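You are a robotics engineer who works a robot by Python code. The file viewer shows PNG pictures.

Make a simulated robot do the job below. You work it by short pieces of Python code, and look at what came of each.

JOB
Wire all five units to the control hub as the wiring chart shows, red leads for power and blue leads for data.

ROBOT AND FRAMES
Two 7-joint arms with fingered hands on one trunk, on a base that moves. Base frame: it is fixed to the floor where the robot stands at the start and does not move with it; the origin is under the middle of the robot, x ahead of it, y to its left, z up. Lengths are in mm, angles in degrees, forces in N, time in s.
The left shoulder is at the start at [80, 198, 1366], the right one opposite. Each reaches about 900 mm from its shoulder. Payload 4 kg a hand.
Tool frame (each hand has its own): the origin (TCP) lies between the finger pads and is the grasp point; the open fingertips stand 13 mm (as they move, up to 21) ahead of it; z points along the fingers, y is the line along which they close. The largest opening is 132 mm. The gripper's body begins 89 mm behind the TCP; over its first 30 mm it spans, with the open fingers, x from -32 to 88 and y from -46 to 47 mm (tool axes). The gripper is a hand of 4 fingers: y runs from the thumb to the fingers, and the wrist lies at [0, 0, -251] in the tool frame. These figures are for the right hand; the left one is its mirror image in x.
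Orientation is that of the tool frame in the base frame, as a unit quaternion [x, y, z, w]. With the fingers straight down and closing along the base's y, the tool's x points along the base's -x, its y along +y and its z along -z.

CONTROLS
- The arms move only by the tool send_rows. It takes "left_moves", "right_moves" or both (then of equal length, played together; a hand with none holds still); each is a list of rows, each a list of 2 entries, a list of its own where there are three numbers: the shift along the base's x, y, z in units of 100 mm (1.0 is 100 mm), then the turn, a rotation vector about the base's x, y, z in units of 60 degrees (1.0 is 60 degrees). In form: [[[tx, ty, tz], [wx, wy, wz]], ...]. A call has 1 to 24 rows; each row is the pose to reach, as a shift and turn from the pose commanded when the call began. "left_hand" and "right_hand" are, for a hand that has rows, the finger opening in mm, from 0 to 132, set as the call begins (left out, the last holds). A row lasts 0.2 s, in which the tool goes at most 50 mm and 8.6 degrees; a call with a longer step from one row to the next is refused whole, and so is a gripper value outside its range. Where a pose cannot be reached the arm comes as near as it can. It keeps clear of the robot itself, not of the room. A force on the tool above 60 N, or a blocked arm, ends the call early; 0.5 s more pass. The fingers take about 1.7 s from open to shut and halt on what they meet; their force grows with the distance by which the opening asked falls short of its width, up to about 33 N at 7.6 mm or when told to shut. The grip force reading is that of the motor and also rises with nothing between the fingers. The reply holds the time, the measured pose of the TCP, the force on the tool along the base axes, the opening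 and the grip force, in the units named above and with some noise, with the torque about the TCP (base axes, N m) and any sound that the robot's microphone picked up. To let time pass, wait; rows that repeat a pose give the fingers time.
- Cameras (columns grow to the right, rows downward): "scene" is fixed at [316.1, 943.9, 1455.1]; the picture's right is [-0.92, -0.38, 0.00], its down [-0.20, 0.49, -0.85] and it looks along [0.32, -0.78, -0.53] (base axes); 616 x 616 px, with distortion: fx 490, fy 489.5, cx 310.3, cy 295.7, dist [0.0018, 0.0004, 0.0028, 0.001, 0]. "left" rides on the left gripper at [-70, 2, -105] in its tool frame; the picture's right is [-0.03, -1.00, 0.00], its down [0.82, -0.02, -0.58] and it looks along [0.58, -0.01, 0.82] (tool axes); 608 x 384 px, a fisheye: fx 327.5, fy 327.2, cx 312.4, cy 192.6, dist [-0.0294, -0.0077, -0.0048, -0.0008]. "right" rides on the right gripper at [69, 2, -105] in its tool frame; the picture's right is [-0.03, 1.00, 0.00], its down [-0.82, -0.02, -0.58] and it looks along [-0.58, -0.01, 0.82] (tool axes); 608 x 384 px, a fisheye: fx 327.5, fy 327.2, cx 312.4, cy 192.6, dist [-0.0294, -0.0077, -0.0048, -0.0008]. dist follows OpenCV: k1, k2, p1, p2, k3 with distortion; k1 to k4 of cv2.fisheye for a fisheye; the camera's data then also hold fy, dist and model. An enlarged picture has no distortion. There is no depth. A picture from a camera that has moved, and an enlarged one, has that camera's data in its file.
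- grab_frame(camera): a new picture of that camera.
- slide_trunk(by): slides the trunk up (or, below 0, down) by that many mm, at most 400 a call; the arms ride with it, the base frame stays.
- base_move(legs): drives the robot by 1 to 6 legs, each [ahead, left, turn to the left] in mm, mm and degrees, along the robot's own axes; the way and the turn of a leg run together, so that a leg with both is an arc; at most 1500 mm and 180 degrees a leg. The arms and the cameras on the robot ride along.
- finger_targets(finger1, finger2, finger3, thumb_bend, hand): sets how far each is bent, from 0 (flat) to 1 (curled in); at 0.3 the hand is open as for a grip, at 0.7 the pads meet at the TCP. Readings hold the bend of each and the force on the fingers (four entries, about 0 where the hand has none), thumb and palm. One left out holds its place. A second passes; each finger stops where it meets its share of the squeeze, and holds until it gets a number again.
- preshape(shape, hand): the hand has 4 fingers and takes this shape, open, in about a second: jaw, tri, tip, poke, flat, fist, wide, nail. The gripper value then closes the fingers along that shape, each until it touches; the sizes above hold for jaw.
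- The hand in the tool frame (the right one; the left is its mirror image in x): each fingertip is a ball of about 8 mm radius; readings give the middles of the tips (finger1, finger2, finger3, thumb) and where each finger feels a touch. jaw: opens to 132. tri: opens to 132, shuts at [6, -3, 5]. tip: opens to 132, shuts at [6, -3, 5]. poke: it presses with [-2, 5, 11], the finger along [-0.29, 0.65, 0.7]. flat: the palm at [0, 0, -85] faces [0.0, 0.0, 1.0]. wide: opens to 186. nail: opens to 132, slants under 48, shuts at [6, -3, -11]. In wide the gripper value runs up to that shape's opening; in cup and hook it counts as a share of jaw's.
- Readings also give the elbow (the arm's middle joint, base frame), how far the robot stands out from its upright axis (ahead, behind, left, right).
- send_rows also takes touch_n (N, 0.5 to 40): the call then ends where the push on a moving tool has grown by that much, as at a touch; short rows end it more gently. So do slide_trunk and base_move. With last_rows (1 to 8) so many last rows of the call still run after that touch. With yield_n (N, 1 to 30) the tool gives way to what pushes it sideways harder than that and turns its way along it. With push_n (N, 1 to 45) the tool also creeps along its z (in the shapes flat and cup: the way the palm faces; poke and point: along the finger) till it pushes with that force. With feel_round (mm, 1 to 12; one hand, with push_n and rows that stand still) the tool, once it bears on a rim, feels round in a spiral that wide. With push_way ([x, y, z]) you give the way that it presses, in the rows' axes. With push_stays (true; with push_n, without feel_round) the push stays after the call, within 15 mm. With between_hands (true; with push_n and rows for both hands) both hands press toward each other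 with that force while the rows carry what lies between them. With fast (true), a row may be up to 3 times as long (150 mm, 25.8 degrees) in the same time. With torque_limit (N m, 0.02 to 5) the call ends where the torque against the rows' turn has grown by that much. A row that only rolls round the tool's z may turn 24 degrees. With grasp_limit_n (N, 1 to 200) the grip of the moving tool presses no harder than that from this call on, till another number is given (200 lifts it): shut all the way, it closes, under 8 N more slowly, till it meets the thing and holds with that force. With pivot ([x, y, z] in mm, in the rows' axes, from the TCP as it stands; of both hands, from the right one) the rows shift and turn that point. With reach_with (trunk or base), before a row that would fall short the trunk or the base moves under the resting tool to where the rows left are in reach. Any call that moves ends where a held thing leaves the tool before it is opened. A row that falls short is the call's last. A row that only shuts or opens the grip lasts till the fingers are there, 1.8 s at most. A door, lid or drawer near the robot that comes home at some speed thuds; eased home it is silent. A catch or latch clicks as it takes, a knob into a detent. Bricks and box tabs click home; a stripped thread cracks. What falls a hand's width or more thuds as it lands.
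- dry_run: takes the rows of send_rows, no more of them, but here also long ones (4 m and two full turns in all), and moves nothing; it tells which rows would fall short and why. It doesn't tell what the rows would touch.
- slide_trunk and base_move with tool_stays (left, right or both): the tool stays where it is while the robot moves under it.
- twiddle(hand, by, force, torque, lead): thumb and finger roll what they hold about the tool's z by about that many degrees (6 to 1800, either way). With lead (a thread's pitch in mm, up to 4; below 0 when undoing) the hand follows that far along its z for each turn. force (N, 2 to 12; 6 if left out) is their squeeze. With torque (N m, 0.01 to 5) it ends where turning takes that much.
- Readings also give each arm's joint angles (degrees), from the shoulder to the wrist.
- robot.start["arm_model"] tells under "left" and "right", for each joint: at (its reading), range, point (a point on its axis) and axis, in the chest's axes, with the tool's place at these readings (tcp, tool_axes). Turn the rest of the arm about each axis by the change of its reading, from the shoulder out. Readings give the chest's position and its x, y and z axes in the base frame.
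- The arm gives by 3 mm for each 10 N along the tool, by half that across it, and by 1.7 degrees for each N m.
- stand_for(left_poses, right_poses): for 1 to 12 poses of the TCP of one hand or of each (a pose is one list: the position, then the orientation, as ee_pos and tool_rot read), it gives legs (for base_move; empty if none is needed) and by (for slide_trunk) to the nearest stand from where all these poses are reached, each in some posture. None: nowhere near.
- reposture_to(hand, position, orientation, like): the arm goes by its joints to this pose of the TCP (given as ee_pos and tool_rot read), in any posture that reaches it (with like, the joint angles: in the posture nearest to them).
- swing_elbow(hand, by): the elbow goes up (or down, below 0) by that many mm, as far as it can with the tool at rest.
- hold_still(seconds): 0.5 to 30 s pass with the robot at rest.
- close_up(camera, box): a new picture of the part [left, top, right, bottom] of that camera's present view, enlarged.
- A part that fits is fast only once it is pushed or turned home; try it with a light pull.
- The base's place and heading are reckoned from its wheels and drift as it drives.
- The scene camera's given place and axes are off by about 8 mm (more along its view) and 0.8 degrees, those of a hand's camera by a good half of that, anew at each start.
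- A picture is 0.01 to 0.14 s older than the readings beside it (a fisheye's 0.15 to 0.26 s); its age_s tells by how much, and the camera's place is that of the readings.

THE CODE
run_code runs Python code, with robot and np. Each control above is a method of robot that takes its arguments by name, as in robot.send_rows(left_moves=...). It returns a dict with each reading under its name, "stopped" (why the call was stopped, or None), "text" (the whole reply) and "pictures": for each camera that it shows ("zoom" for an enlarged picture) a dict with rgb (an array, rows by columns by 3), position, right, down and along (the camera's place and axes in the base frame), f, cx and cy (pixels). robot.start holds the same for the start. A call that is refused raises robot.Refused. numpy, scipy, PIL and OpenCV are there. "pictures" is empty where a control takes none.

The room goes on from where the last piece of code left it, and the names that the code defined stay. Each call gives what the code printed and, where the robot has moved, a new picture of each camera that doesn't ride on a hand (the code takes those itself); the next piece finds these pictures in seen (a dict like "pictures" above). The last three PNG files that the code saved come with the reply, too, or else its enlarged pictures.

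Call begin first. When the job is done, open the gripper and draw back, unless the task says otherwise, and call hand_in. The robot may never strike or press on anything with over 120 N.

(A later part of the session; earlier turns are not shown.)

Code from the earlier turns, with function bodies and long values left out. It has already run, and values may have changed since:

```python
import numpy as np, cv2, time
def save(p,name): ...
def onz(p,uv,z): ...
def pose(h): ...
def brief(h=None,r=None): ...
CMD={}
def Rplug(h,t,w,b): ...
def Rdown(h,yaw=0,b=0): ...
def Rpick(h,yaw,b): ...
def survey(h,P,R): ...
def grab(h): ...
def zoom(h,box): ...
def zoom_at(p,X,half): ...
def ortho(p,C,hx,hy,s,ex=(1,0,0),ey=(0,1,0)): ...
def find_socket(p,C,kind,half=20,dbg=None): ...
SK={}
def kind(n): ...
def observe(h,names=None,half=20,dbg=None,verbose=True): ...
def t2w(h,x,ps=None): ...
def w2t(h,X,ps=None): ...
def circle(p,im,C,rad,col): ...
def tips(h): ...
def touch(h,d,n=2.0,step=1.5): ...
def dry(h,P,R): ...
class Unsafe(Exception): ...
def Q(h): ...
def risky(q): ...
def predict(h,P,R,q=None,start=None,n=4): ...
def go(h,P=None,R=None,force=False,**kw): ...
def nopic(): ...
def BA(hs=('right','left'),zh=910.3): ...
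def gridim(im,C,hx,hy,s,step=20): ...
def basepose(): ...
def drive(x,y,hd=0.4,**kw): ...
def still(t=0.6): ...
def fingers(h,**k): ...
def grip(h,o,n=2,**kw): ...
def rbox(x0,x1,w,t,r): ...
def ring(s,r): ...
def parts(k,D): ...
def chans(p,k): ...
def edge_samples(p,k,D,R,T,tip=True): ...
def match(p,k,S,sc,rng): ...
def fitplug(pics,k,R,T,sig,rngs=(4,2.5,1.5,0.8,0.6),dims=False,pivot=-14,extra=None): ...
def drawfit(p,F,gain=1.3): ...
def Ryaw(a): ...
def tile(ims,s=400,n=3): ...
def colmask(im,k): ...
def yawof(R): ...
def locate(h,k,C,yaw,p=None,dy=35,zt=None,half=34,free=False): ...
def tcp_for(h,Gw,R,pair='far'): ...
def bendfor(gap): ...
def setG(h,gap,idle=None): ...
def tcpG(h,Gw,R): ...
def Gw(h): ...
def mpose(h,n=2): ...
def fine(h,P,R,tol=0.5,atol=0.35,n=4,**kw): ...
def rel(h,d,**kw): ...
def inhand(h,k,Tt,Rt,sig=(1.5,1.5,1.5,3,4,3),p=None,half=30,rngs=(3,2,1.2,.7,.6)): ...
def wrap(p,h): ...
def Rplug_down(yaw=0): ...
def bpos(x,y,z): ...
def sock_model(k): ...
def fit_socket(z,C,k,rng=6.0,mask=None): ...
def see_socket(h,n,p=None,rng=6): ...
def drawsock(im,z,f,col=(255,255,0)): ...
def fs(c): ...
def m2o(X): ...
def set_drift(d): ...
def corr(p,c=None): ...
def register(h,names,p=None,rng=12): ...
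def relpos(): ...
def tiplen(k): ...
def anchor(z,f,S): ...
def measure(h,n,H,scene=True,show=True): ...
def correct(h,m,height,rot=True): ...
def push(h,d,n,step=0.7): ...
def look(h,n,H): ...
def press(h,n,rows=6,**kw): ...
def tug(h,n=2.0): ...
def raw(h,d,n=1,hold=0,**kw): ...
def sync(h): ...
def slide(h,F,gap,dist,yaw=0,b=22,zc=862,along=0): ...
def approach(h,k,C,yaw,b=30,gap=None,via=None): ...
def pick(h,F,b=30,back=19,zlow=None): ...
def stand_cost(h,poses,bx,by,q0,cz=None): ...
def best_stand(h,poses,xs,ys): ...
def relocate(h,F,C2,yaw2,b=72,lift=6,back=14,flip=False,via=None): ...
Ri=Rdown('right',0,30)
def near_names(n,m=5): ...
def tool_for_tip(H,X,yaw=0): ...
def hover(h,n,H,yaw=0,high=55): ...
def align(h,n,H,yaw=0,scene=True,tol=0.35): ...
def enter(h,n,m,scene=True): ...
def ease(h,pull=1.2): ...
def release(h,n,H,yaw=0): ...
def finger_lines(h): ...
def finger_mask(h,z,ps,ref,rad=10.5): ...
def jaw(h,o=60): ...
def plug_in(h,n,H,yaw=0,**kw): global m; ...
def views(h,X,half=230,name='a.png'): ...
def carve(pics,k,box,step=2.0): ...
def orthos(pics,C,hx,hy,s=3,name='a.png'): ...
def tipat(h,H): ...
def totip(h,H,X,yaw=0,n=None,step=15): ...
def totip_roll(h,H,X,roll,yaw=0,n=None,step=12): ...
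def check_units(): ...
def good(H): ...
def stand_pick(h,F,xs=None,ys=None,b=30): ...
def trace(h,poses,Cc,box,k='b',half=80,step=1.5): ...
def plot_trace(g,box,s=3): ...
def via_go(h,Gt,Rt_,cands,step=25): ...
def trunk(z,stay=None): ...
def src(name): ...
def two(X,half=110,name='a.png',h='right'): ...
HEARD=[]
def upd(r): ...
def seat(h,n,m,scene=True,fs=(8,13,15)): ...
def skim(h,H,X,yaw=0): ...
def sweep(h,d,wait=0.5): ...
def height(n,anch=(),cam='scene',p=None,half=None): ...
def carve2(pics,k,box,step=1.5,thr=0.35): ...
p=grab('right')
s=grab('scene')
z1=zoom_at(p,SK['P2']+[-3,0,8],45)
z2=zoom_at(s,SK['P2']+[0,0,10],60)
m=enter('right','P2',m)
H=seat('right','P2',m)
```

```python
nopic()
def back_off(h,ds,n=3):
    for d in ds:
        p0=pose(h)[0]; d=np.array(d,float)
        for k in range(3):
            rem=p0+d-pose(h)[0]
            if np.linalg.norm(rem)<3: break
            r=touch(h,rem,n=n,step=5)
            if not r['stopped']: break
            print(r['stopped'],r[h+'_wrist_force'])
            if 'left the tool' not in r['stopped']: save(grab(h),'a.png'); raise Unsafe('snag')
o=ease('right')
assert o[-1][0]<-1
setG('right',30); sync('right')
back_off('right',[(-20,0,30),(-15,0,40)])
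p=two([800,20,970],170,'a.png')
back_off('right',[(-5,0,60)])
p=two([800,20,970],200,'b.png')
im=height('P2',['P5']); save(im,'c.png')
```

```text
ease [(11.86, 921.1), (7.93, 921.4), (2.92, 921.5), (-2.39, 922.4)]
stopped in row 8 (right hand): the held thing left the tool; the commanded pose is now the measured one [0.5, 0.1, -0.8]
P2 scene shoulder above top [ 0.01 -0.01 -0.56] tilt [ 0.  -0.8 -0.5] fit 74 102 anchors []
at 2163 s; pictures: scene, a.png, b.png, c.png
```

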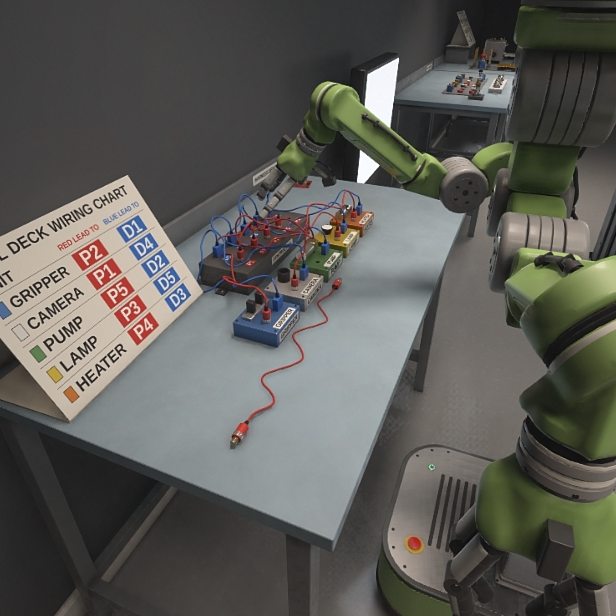

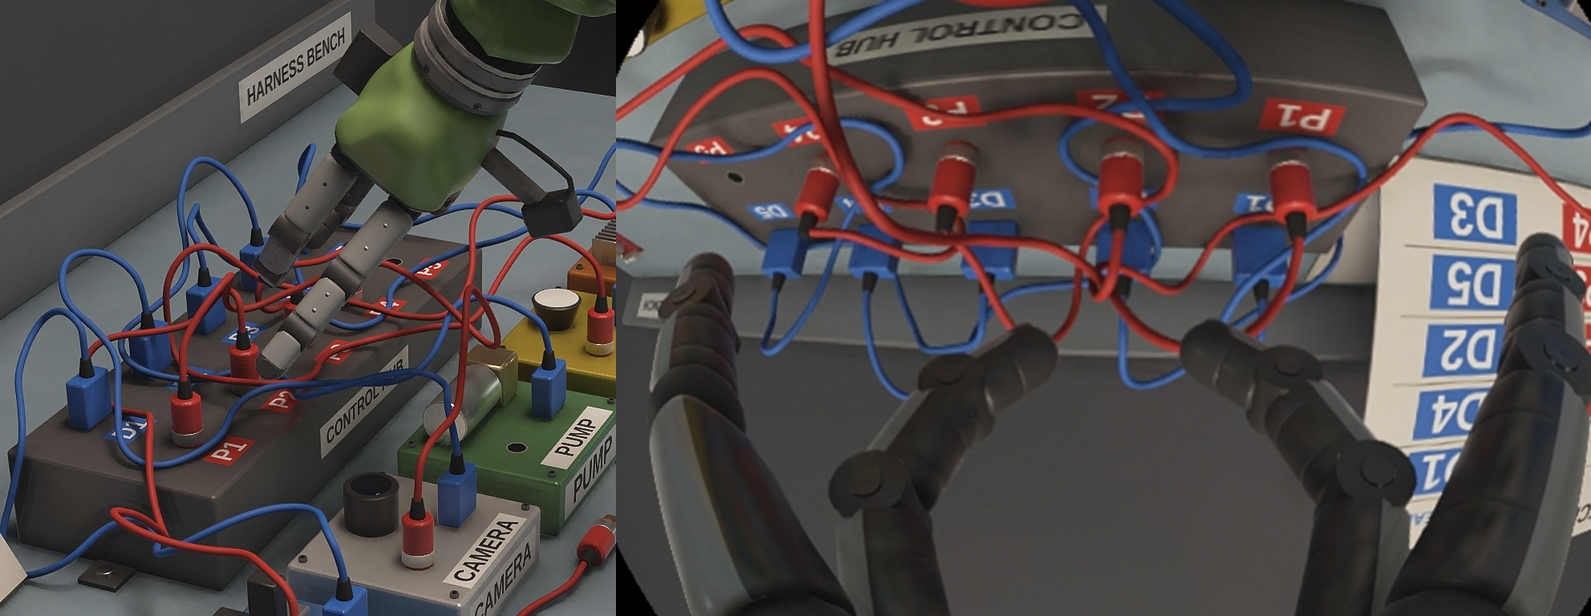

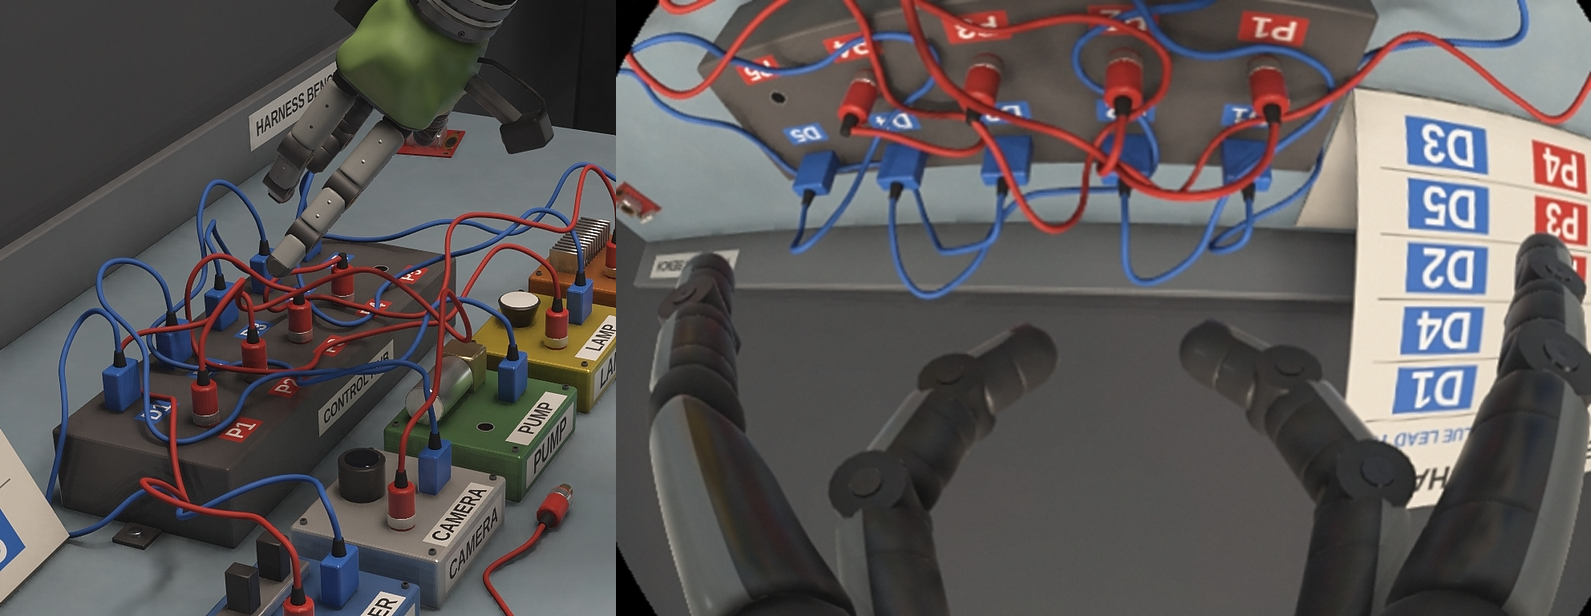

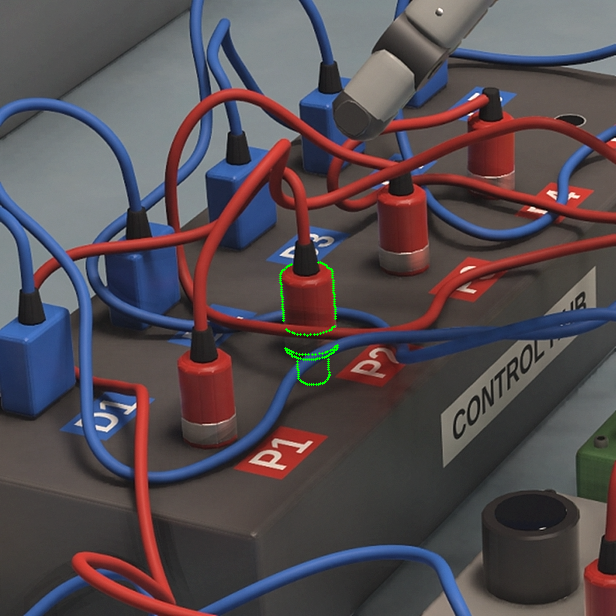

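```python
nopic()
sync('right'); go('right',tcpG('right',[730,-30,1080],Ri),Ri,step=25)
F=locate('scene','r',(612,494),92,grab('scene'),dy=35,half=70)
o=stand_pick('right',F); print(o[:3])
drive(110,120); drive(112,385); trunk(1390,'right'); sync('right'); brief('right')
Rp=Rpick('right',F['yaw'],30)
via_go('right',np.r_[F['C'][:2]+[0,-5],985],Rp,[(np.array([610,430,1040.]),Rpick('right',60,50)),(np.array([610,450,1030.]),Rpick('right',85,55))])
brief('right')
F=approach('right','r',F['C'],F['yaw'],gap=26); brief('right')
```

```text
plug r C [610.8 497.7 858.2] yaw 91.9 fit 139 158 0.07 score 0.58
2.2 180 183.10219463367196 [[-40, 4, 45, 41, 73, -68, 39], [-40, 9, 38, 33, 76, -61, 28]]
3.8 180 283.10219463367196 [[-29, -13, 56, 49, 79, -80, 39], [-29, -9, 51, 41, 81, -74, 28]]
(np.float64(2.227814609783816), 180, np.float64(183.10219463367196))
base [107.4, 115.0, 1.4] None
base [115.3, 375.9, 1.2] None
chest [113.4, 381.2, 1389.8] None
right t 2171.8 pos [632.2, 296.8, 1072.4] z [0.504, -0.001, -0.864] y [0.002, 1.0, 0.001] F [0.0, 0.1, -1.1] T [0.04, 0.0, 0.01] open 189.6 gf 0.1 ff [0.0, 0.0, 0.0, 0.0, 0.0, 0.0] J [-18.3, -24.4, 64.1, 88.4, 32.8, -123.1, -31.4] stop None
[ 610.  430. 1040.] True 35
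right t 2180.0 pos [613.4, 497.8, 1004.0] z [-0.03, 0.866, -0.5] y [1.0, 0.03, -0.007] F [-0.2, 0.5, 0.6] T [-0.02, -0.03, 0.01] open 189.6 gf 0.0 ff [0.0, 0.0, 0.0, 0.1, 0.1, 0.0] J [-11.1, -9.5, 60.6, 43.2, 90.0, -100.1, 40.2] stop None
plug r C [611.6 494.3 858.2] yaw 91.4 fit 142 167 0.07 score 0.75
right t 2182.4 pos [610.8, 499.6, 934.1] z [-0.032, 0.865, -0.501] y [0.999, 0.032, -0.008] F [0.0, 0.1, -0.1] T [-0.04, 0.01, 0.01] open 189.3 gf 0.1 ff [0.0, 0.0, 0.0, 0.0, 0.0, 0.0] J [-11.5, -4.6, 50.1, 38.7, 88.3, -92.9, 28.5] stop None
at 2182 s; pictures: scene, a.png
```

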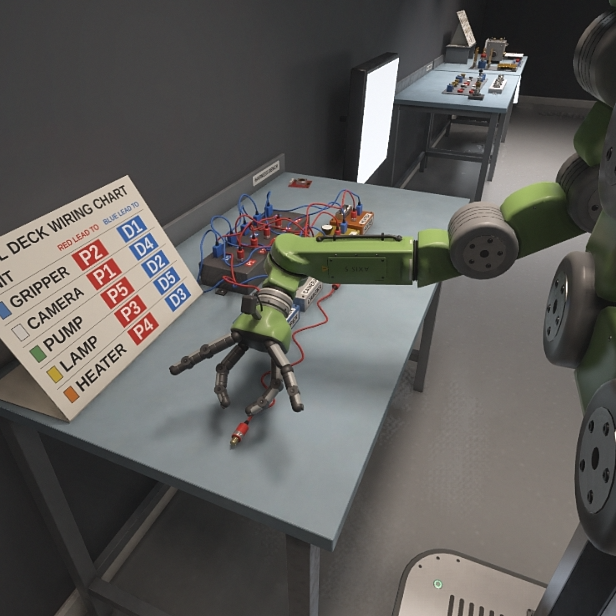

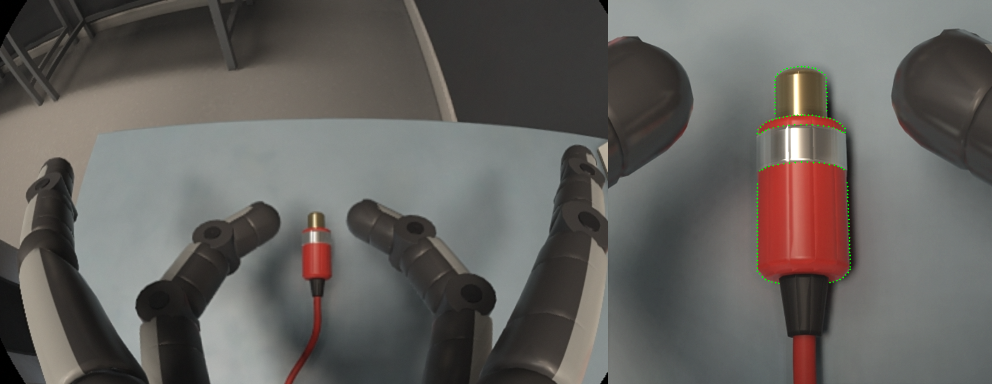

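```python
nopic()
H=pick('right',F,back=21.5)
good(H); brief('right')
```

```text
plug r C [611.6 495.5 858.2] yaw 91.2 fit 158 158 0.07 score 0.71
corr [ -2.1   2.5 -12.3]
plug r C [612.2 495.4 857.7] yaw 91.1 fit 149 159 0.07 score 0.72
touched False Gz 859.2 G in plug [-23.5  -0.9   3. ] [0.0, 0.0, 0.0, 0.0]
forces [0.0, 11.0, 11.0, 0.1] [[-17.9, 12.8, 3.0], [-18.4, -14.6, 4.3]]
inhand G@ [-20.8  -0.2   0.5] b 29.4 side 1.1 dx [-2.7 -0.7  2.5  0.   1.8 -0.7  0. ] fit 113 113 0.06
inhand G@ [-20.6  -0.2   0.2] b 29.7 side 0.9 dx [-0.1 -0.   0.3  0.  -0.3  0.1  0. ] fit 110 114 0.05
right t 2192.4 pos [610.9, 490.5, 913.6] z [-0.021, 0.861, -0.507] y [1.0, 0.025, 0.001] F [0.1, 0.9, -1.3] T [-0.02, -0.01, 0.01] open 190.3 gf 11.0 ff [0.0, 11.0, 11.0, 0.1, 0.0, 0.0] J [-10.5, -4.1, 47.7, 38.1, 87.9, -91.6, 25.1] stop None
at 2192 s; pictures: scene, a.png
```

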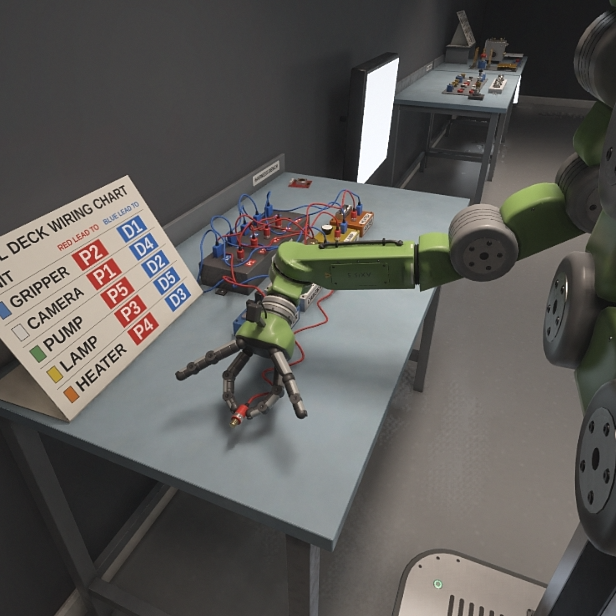

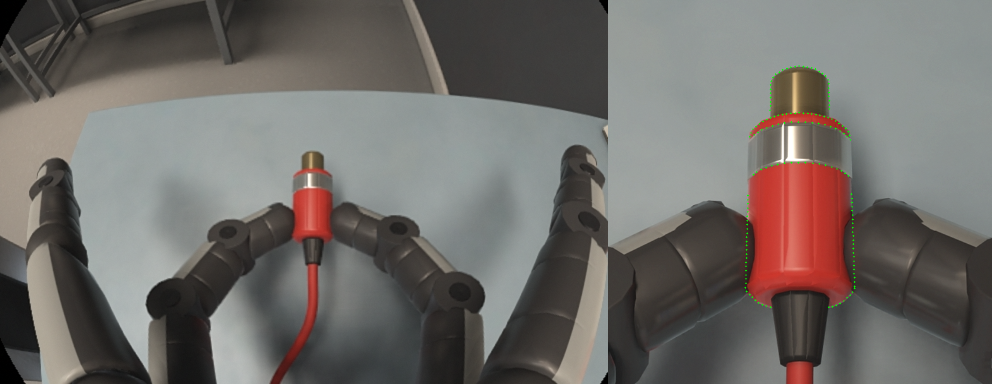

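```python
nopic()
sync('right')
rel('right',(-15,-70,110),step=25)
via_go('right',np.array([610,340,1070.]),Ri,[(np.array([595,390,1060.]),Rpick('right',60,45)),(np.array([595,390,1060.]),Rpick('right',85,55))])
drive(-60,330)
trunk(1450); sync('right'); brief('right')
R42=Rdown('right',0,42)
P,R=CMD['right']; go('right',[440,P[1]+30,1190],R42,step=20)
p=two([560,220,980],300); brief('right')
```

```text
[ 595.  390. 1060.] False 32
[ 595.  390. 1060.] True 20
base [-54.4, 339.1, 1.6] None
chest [-53.9, 336.7, 1427.1] None
right t 2204.6 pos [422.8, 298.2, 1115.1] z [0.497, 0.001, -0.868] y [0.001, 1.0, 0.002] F [-0.6, -0.6, -1.2] T [0.0, 0.01, 0.01] open 190.3 gf 11.0 ff [0.1, 11.0, 11.1, 0.0, 0.1, 0.1] J [-28.6, -23.1, 57.8, 97.1, 34.0, -132.6, -18.3] stop None
right t 2207.3 pos [444.1, 328.0, 1187.7] z [0.668, -0.001, -0.744] y [-0.001, 1.0, -0.003] F [0.4, 0.3, -0.4] T [-0.02, 0.01, 0.0] open 190.3 gf 10.5 ff [0.0, 11.0, 11.0, 0.0, 0.0, 0.0] J [-35.7, -18.2, 58.9, 99.5, 22.5, -130.1, -19.5] stop None
at 2207 s; pictures: scene, a.png
```

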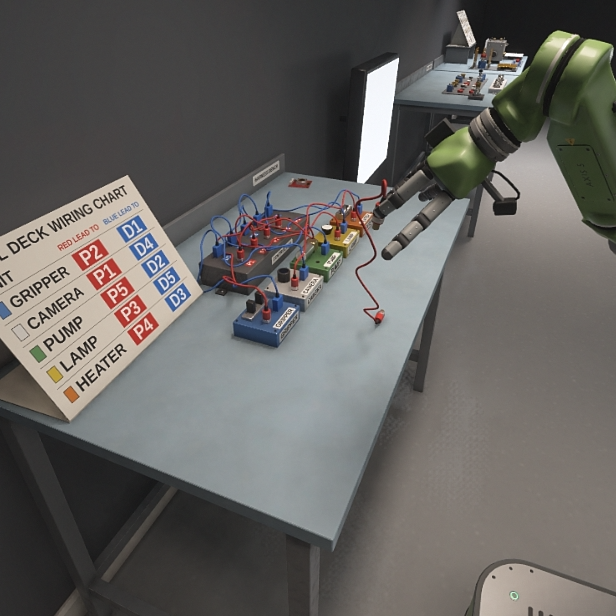

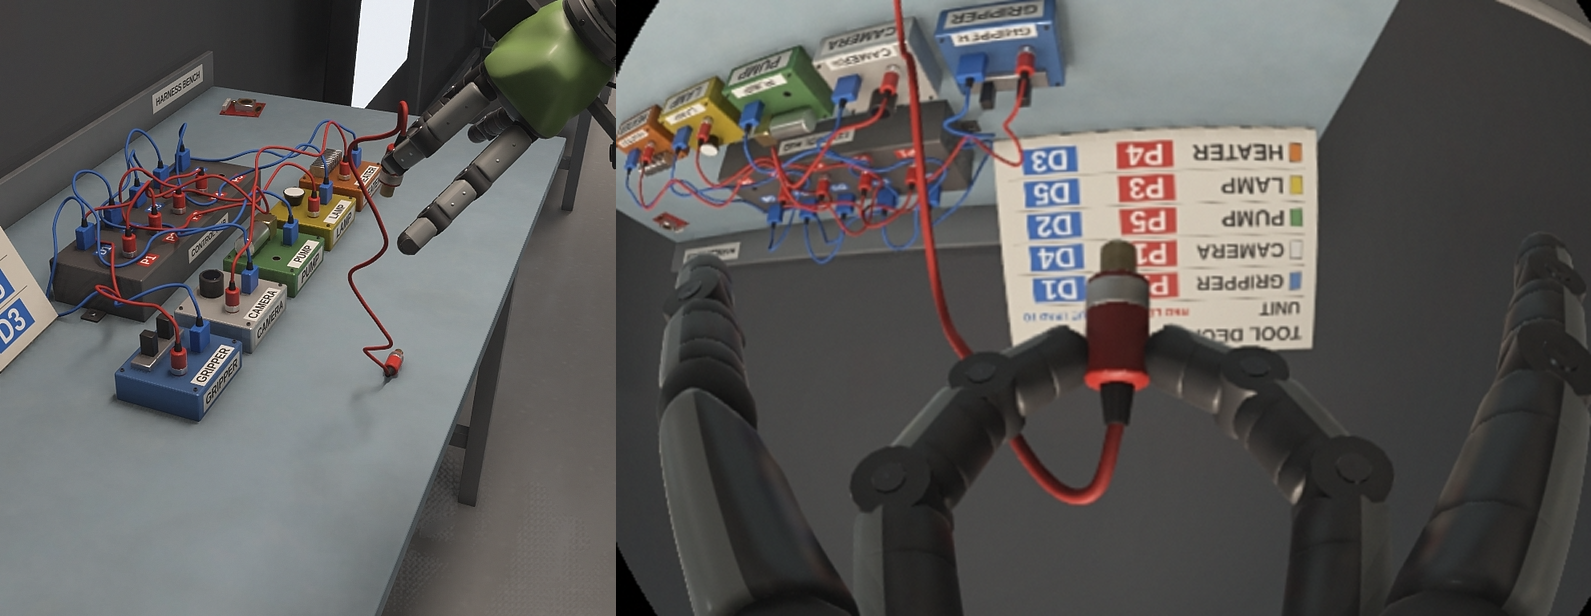

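```python
nopic()
s=grab('scene'); print(onz(s,(380,316),858))
sync('right'); P,R=CMD['right']; go('right',[470,P[1]+110,1190],R42,step=15)
drive(-40,425)
p=two([540,330,960],300); brief('right')
```

```text
[498.27 100.11 858.  ]
base [-39.8, 419.5, 1.5] None
right t 2212.9 pos [480.8, 522.5, 1192.2] z [0.67, 0.003, -0.742] y [0.0, 1.0, 0.004] F [1.0, 0.1, -0.6] T [0.01, 0.0, 0.0] open 190.3 gf 11.0 ff [0.0, 11.0, 11.1, 0.1, 0.0, 0.1] J [-46.3, -0.9, 55.2, 80.2, 14.6, -126.7, -12.0] stop None
at 2213 s; pictures: scene, a.png
```

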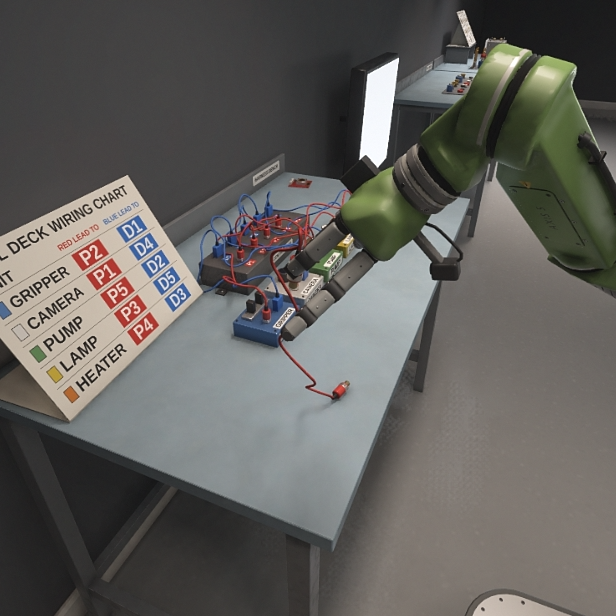

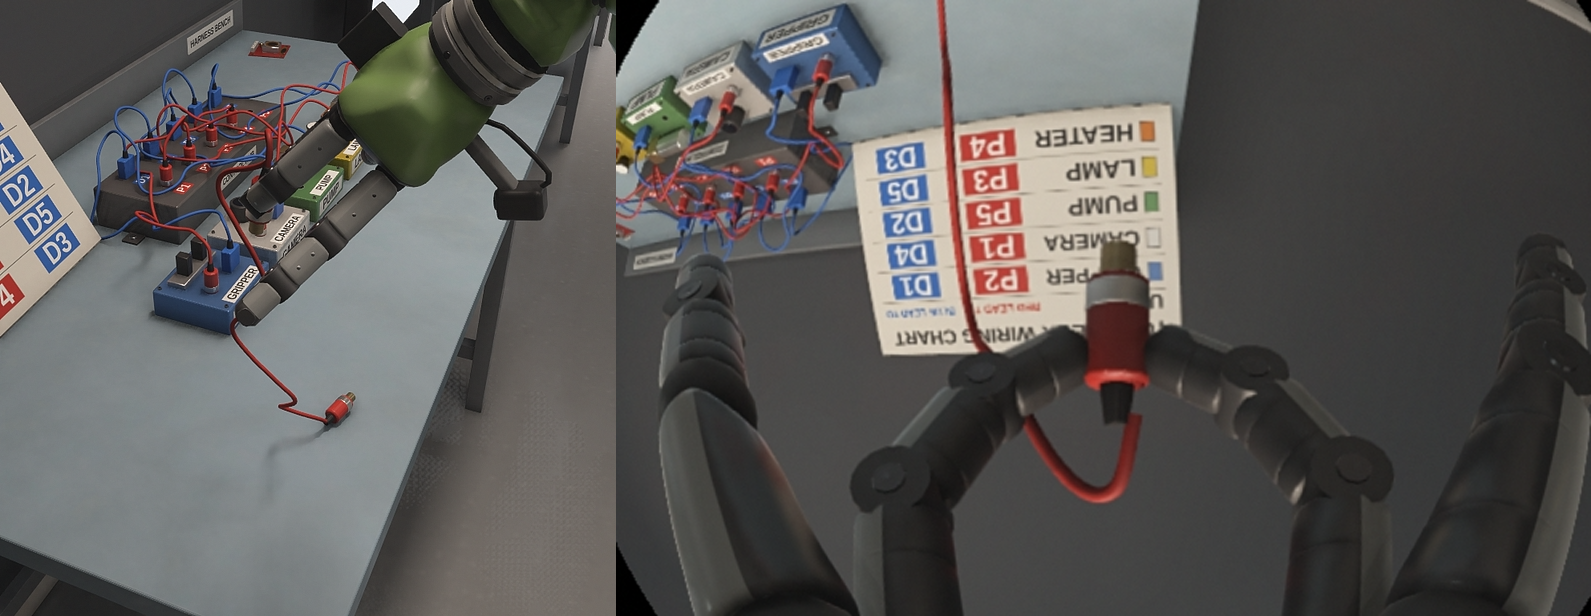

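```python
nopic()
sync('right'); P,R=CMD['right']; go('right',[505,P[1]-110,1185],R42,step=15)
drive(-30,150)
p=two([540,230,960],300); brief('right')
```

```text
base [-31.2, 157.1, 2.1] None
right t 2220.8 pos [516.0, 153.4, 1187.8] z [0.667, 0.004, -0.745] y [-0.006, 1.0, -0.0] F [-0.4, 0.4, -0.3] T [0.02, 0.01, -0.02] open 190.3 gf 10.4 ff [0.0, 11.0, 11.0, 0.0, 0.0, 0.0] J [-31.1, -11.5, 58.3, 90.8, 21.8, -124.1, -24.9] stop None
at 2221 s; pictures: scene, a.png
```

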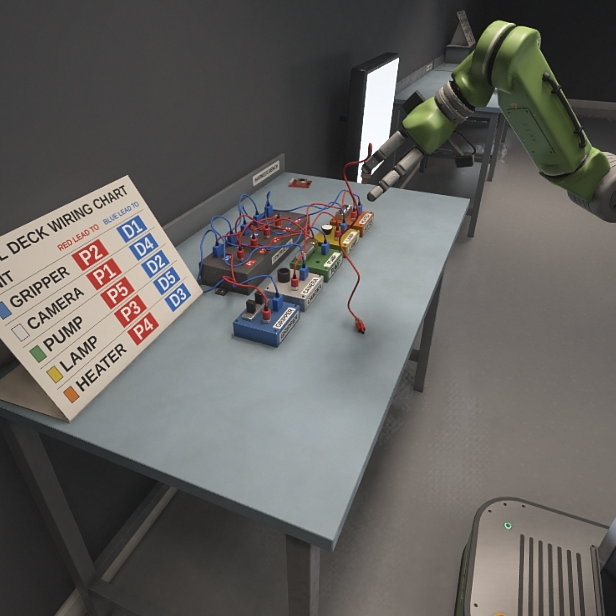

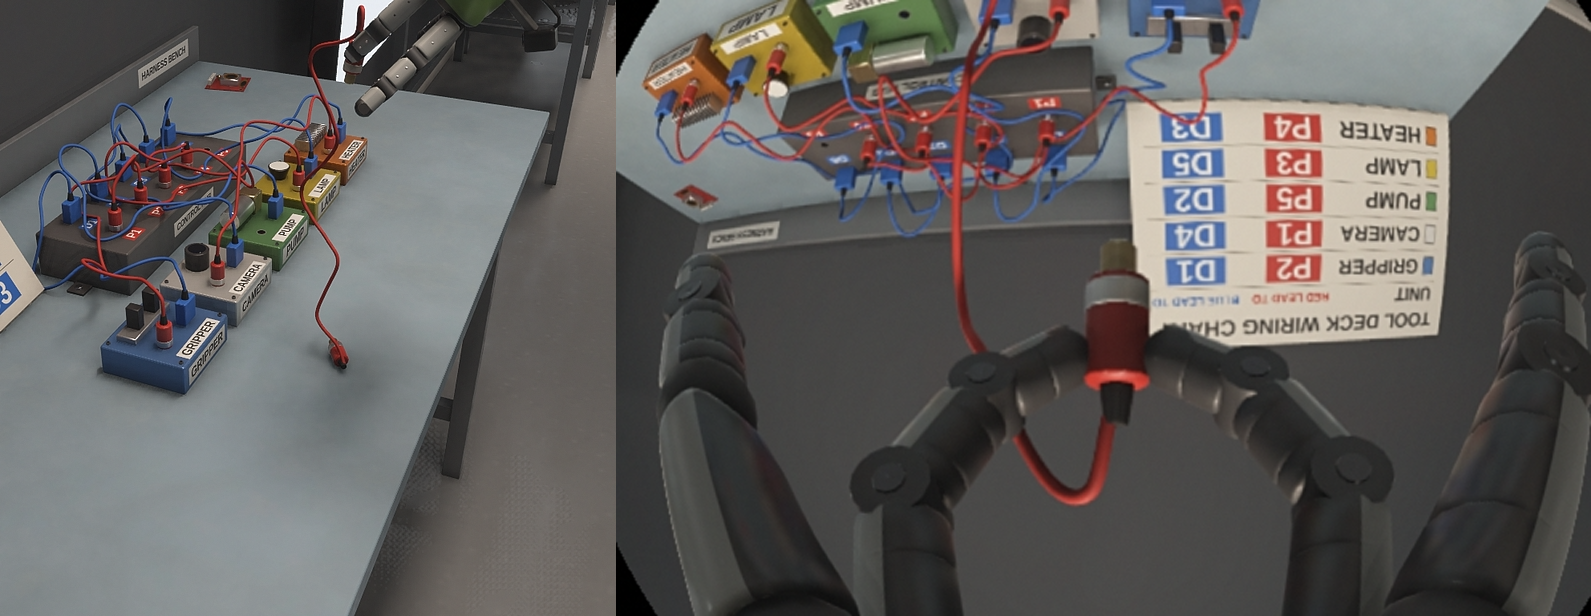

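```python
nopic()
sync('right'); R48=Rdown('right',0,46)
go('right',[512,160,1235],R48,step=10)
go('right',[512,255,1235],R48,step=8); still(1.5)
p=two([540,230,980],300,'b.png')
go('right',[512,235,1190],R42,step=8); still(0.5)
go('right',[515,130,1140],R42,step=10); still(0.5)
p=two([540,200,960],300); brief('right')
```

```text
right t 2236.1 pos [515.0, 128.2, 1140.0] z [0.674, -0.001, -0.739] y [-0.001, 1.0, -0.003] F [0.0, -0.4, 0.3] T [-0.03, 0.01, -0.02] open 190.3 gf 11.0 ff [0.0, 11.1, 11.1, 0.0, 0.0, 0.0] J [-28.1, -18.0, 55.1, 94.2, 17.6, -113.7, -30.4] stop None
at 2236 s; pictures: scene, b.png, a.png
```

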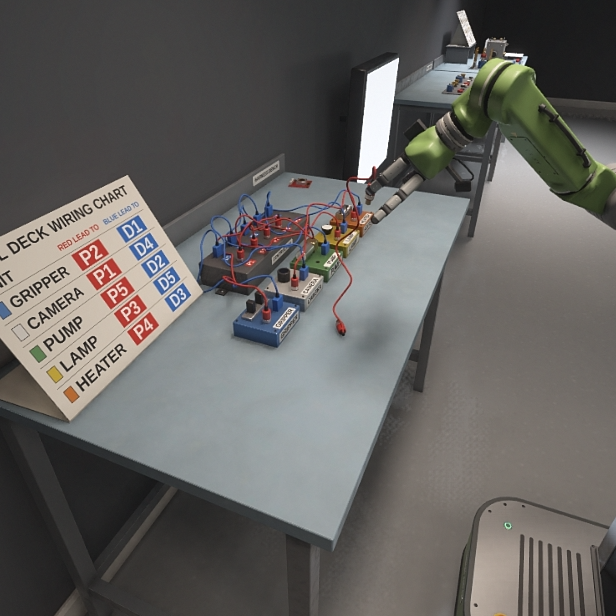

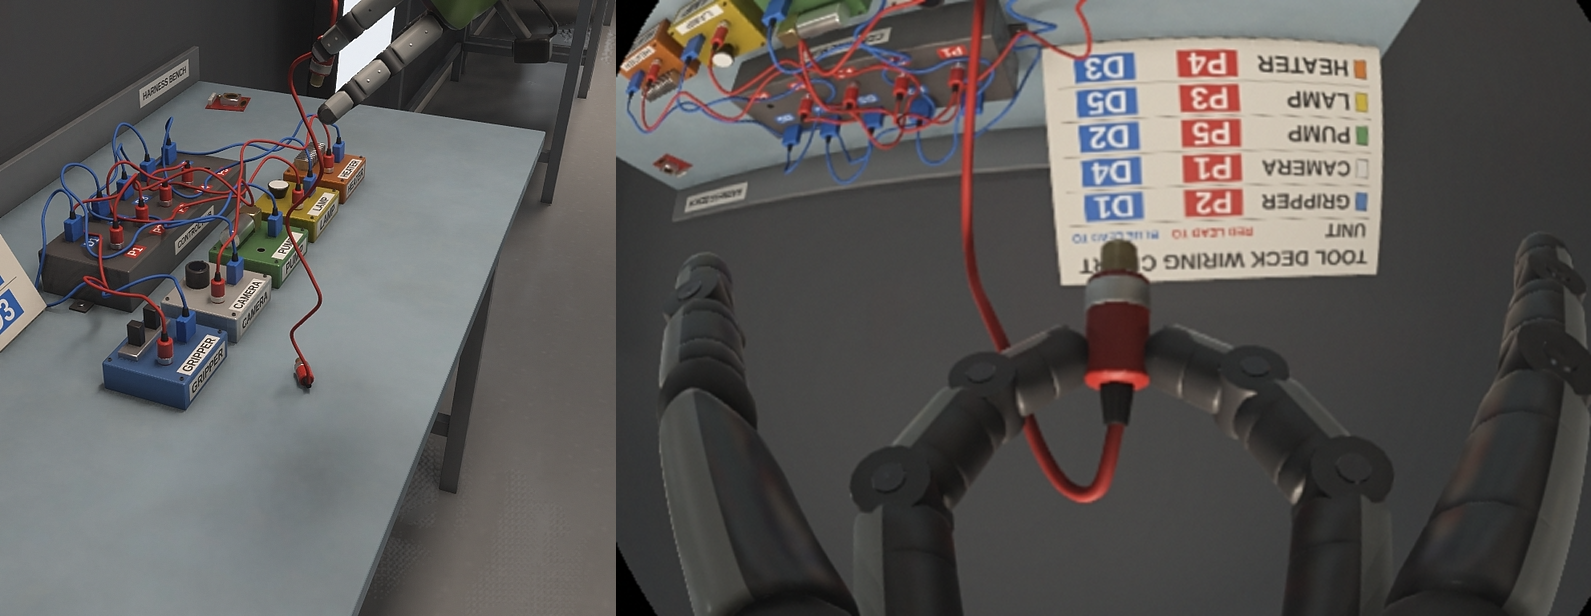

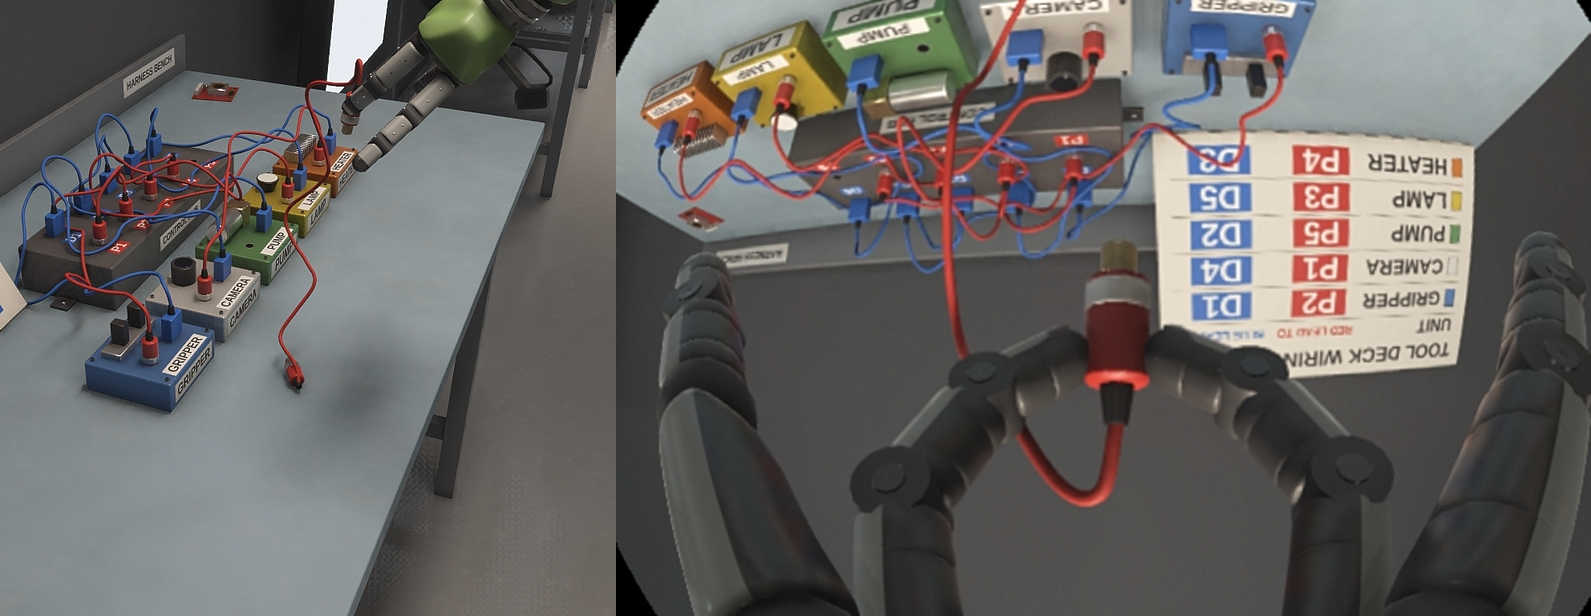

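```python
nopic()
s=grab('scene'); X=onz(s,(341,328),858); print(X)
save(zoom_at(s,X+[0,0,15],70)['rgb'],'a.png')
```

```text
[559.79 173.77 858.  ]
at 2236 s; pictures: a.png
```

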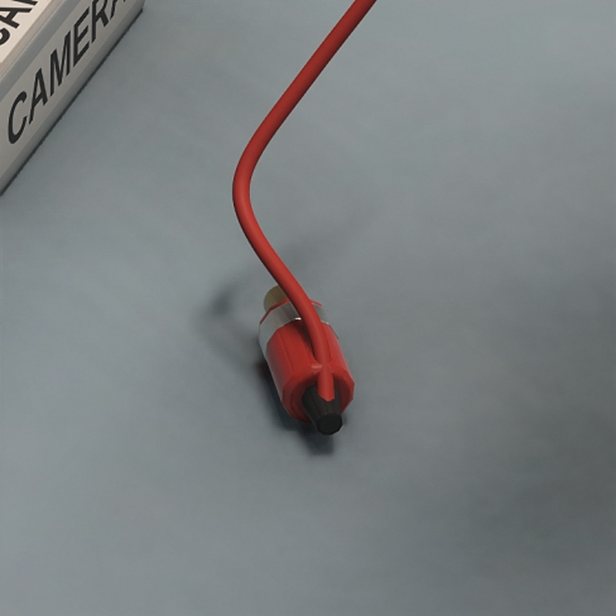

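```python
nopic()
sync('right'); go('right',[500,230,1170],R42,step=12)
drive(-35,425)
still(0.5); s=grab('scene'); save(zoom_at(s,np.array([530,340,900.]),220)['rgb'],'b.png')
sync('right'); P,R=CMD['right']; brief('right')
go('right',[480,P[1]-90,1120],Rdown('right',0,36),step=15)
drive(-50,300)
trunk(1380); sync('right'); P,R=CMD['right']; go('right',[455,P[1]-30,1000],Ri,step=15)
p=two([540,270,920],280); brief('right')
```

```text
base [-22.4, 425.0, -0.0] None
right t 2243.3 pos [503.9, 481.2, 1169.9] z [0.662, -0.023, -0.749] y [0.034, 0.999, 0.0] F [0.4, -0.2, 0.4] T [0.01, 0.01, -0.02] open 190.3 gf 11.0 ff [0.0, 11.1, 11.2, 0.0, 0.1, 0.1] J [-42.0, -7.4, 58.3, 81.4, 14.4, -122.1, -16.5] stop None
base [-55.0, 301.9, 0.3] None
chest [-52.8, 302.6, 1382.7] None
right t 2251.9 pos [455.0, 237.1, 1001.4] z [0.502, 0.001, -0.865] y [-0.002, 1.0, -0.001] F [-0.2, -0.1, -0.2] T [-0.01, 0.0, 0.01] open 190.3 gf 11.1 ff [0.1, 11.0, 11.1, 0.0, 0.0, 0.0] J [-23.4, -24.0, 52.8, 90.9, 24.7, -111.5, -33.3] stop None
at 2252 s; pictures: scene, b.png, a.png
```

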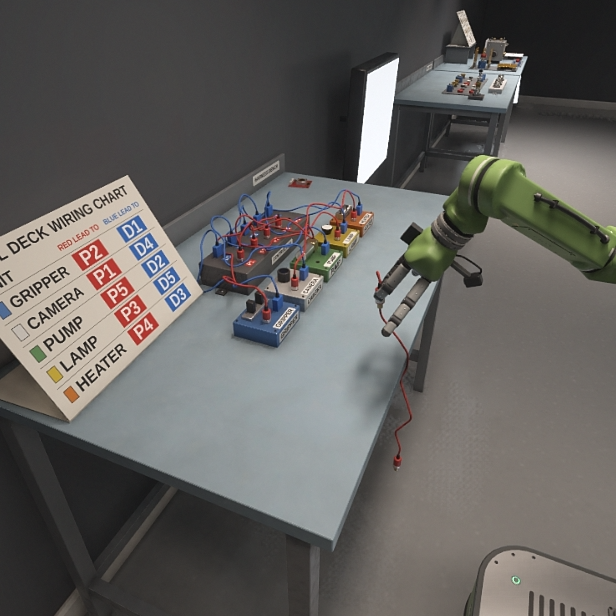

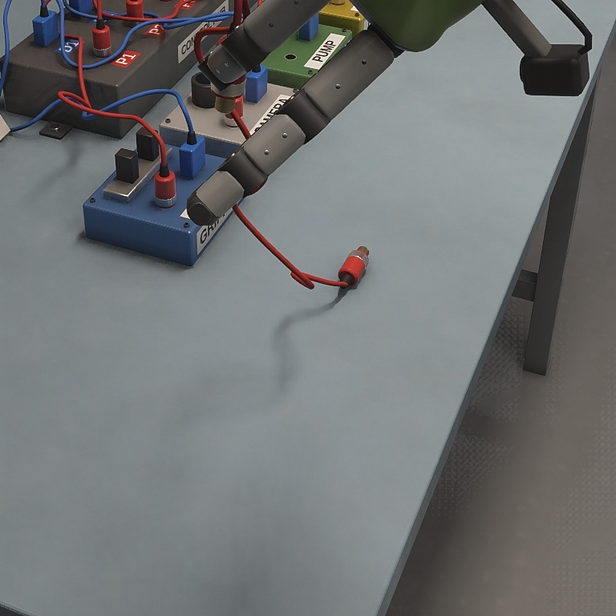

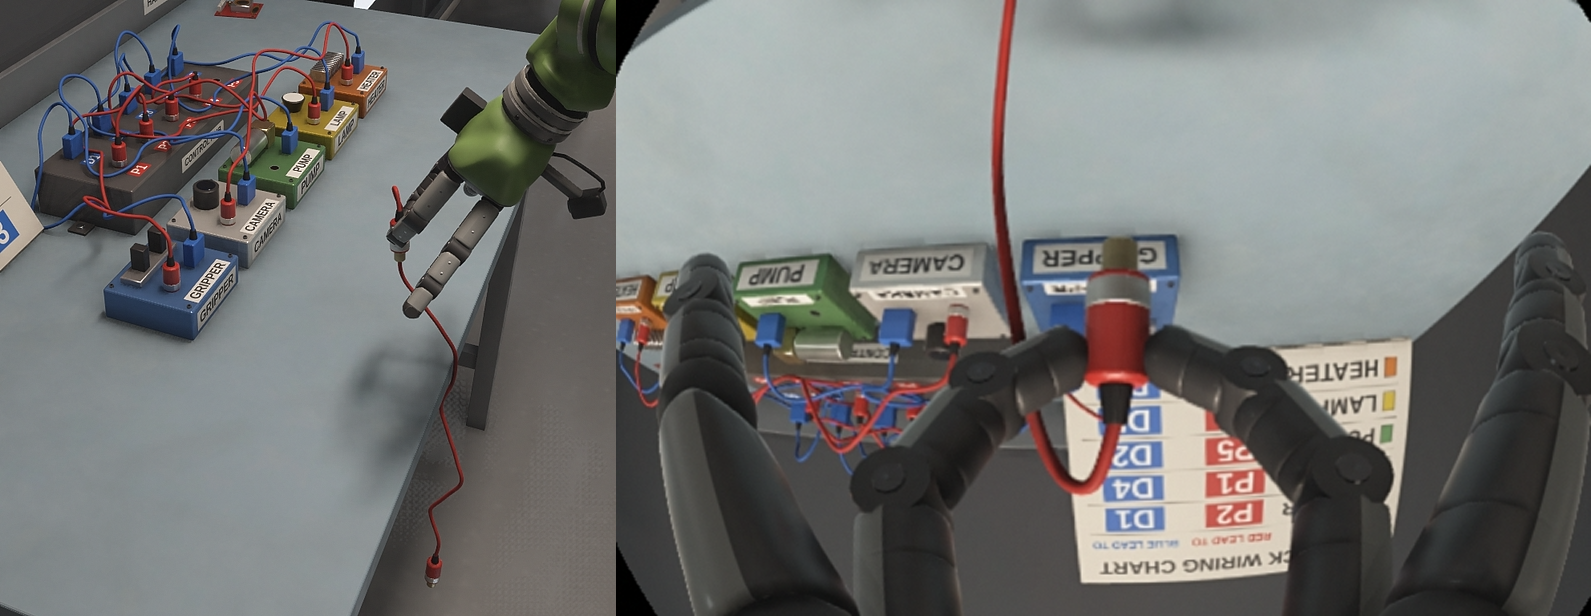

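```python
nopic()
print(HEARD[-2:])
R55=Rdown('right',0,55)
drive(-125,300); sync('right')
go('right',[375,255,1050],Rdown('right',0,36),step=10); still(1.0)
trunk(1450); sync('right'); brief('right')
print([(q.round().tolist(),round(e)) for q,e in predict('right',np.array([375,270,1310.]),R55)])
s=grab('scene'); save(zoom_at(s,np.array([420,240,900.]),330)['rgb'],'a.png')
```

```text
[(2007.9, 'heard: snap'), (2147.2, 'heard: snap')]
base [-128.9, 296.3, 0.2] None
chest [-123.0, 300.6, 1428.9] None
right t 2261.9 pos [375.5, 252.5, 1095.5] z [0.583, 0.001, -0.813] y [-0.004, 1.0, -0.001] F [-0.6, -0.5, -1.0] T [0.02, 0.01, -0.03] open 190.3 gf 10.9 ff [0.0, 11.0, 11.1, 0.0, 0.1, 0.1] J [-28.7, -26.1, 56.3, 95.4, 21.2, -114.2, -29.2] stop None
[([-31.0, -26.0, 60.0, 99.0, 20.0, -118.0, -28.0], 0), ([-33.0, -25.0, 65.0, 101.0, 19.0, -122.0, -27.0], 0), ([-35.0, -23.0, 68.0, 101.0, 17.0, -126.0, -26.0], 0), ([-38.0, -19.0, 72.0, 100.0, 15.0, -129.0, -27.0], 0)]
at 2262 s; pictures: scene, a.png
```

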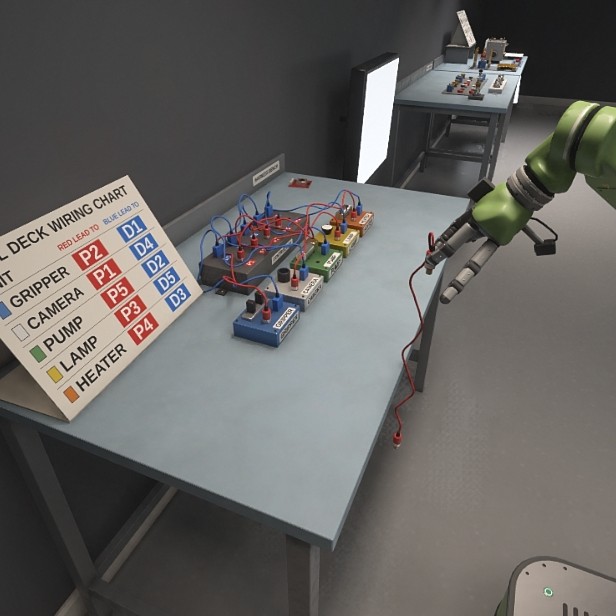

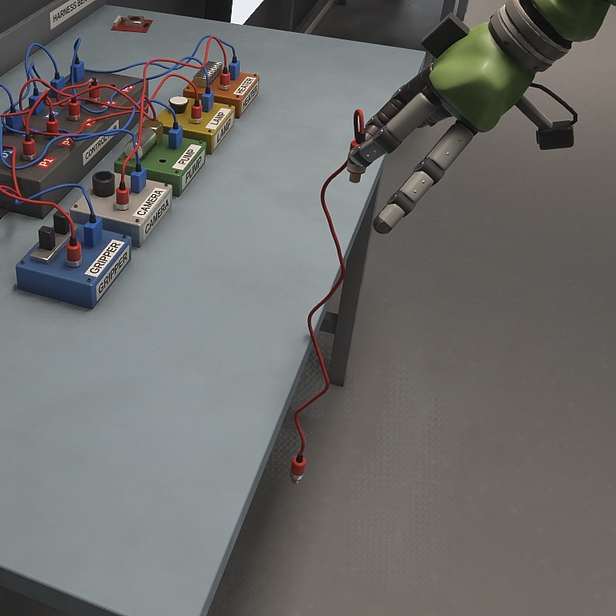

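```python
nopic()
go('right',[362,262,1200],Rdown('right',0,46),step=10); still(0.5)
go('right',[362,270,1315],R55,step=8); still(1.5)
s=grab('scene'); save(zoom_at(s,np.array([420,240,1000.]),330)['rgb'],'a.png'); brief('right')
```

```text
right t 2271.4 pos [361.5, 271.1, 1317.3] z [0.818, 0.002, -0.575] y [0.002, 1.0, 0.005] F [-0.1, 0.0, -0.7] T [0.0, 0.03, 0.02] open 190.3 gf 11.3 ff [0.1, 11.0, 11.1, 0.1, 0.0, 0.0] J [-39.8, -22.3, 75.7, 100.4, 14.6, -130.7, -25.1] stop None
at 2272 s; pictures: scene, a.png
```

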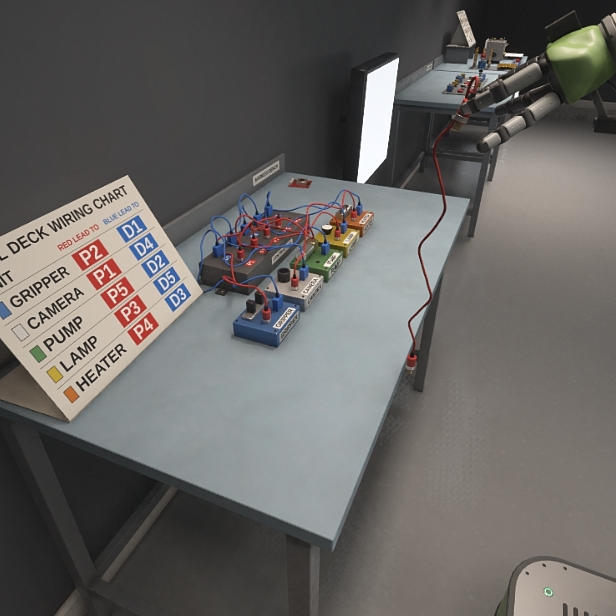

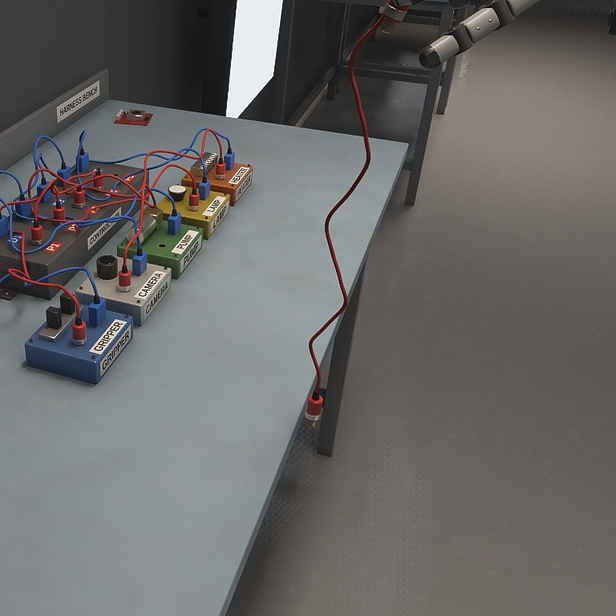

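```python
nopic()
for y in (200,225,250,270):
    a=onz(s,(410,372),800); b=onz(s,(410,372),900); t=(y-a[1])/(b[1]-a[1]); print(y,(a+(b-a)*t).round())
X=onz(s,(411,363),840); z=zoom_at(s,X,70); save(z['rgb'],'a.png'); print(X,z['f'],np.linalg.norm(X-z['position']))
for b_,zz in ((62,1370),(68,1400),(75,1430)):
    print(b_,zz,[(q.round().tolist(),round(e)) for q,e in predict('right',np.array([375,270,zz*1.]),Rdown('right',0,b_))][-1])
```

```text
200 [405. 200. 814.]
225 [401. 225. 836.]
250 [398. 250. 857.]
270 [395. 270. 874.]
[404.92 203.64 840.  ] 4314.2 973.0017464349728
62 1370 ([-40.0, -16.0, 76.0, 100.0, 10.0, -127.0, -31.0], 0)
68 1400 ([-42.0, -14.0, 74.0, 102.0, 3.0, -122.0, -36.0], 0)
75 1430 ([-43.0, -13.0, 72.0, 105.0, -4.0, -115.0, -41.0], 0)
at 2272 s; pictures: a.png
```

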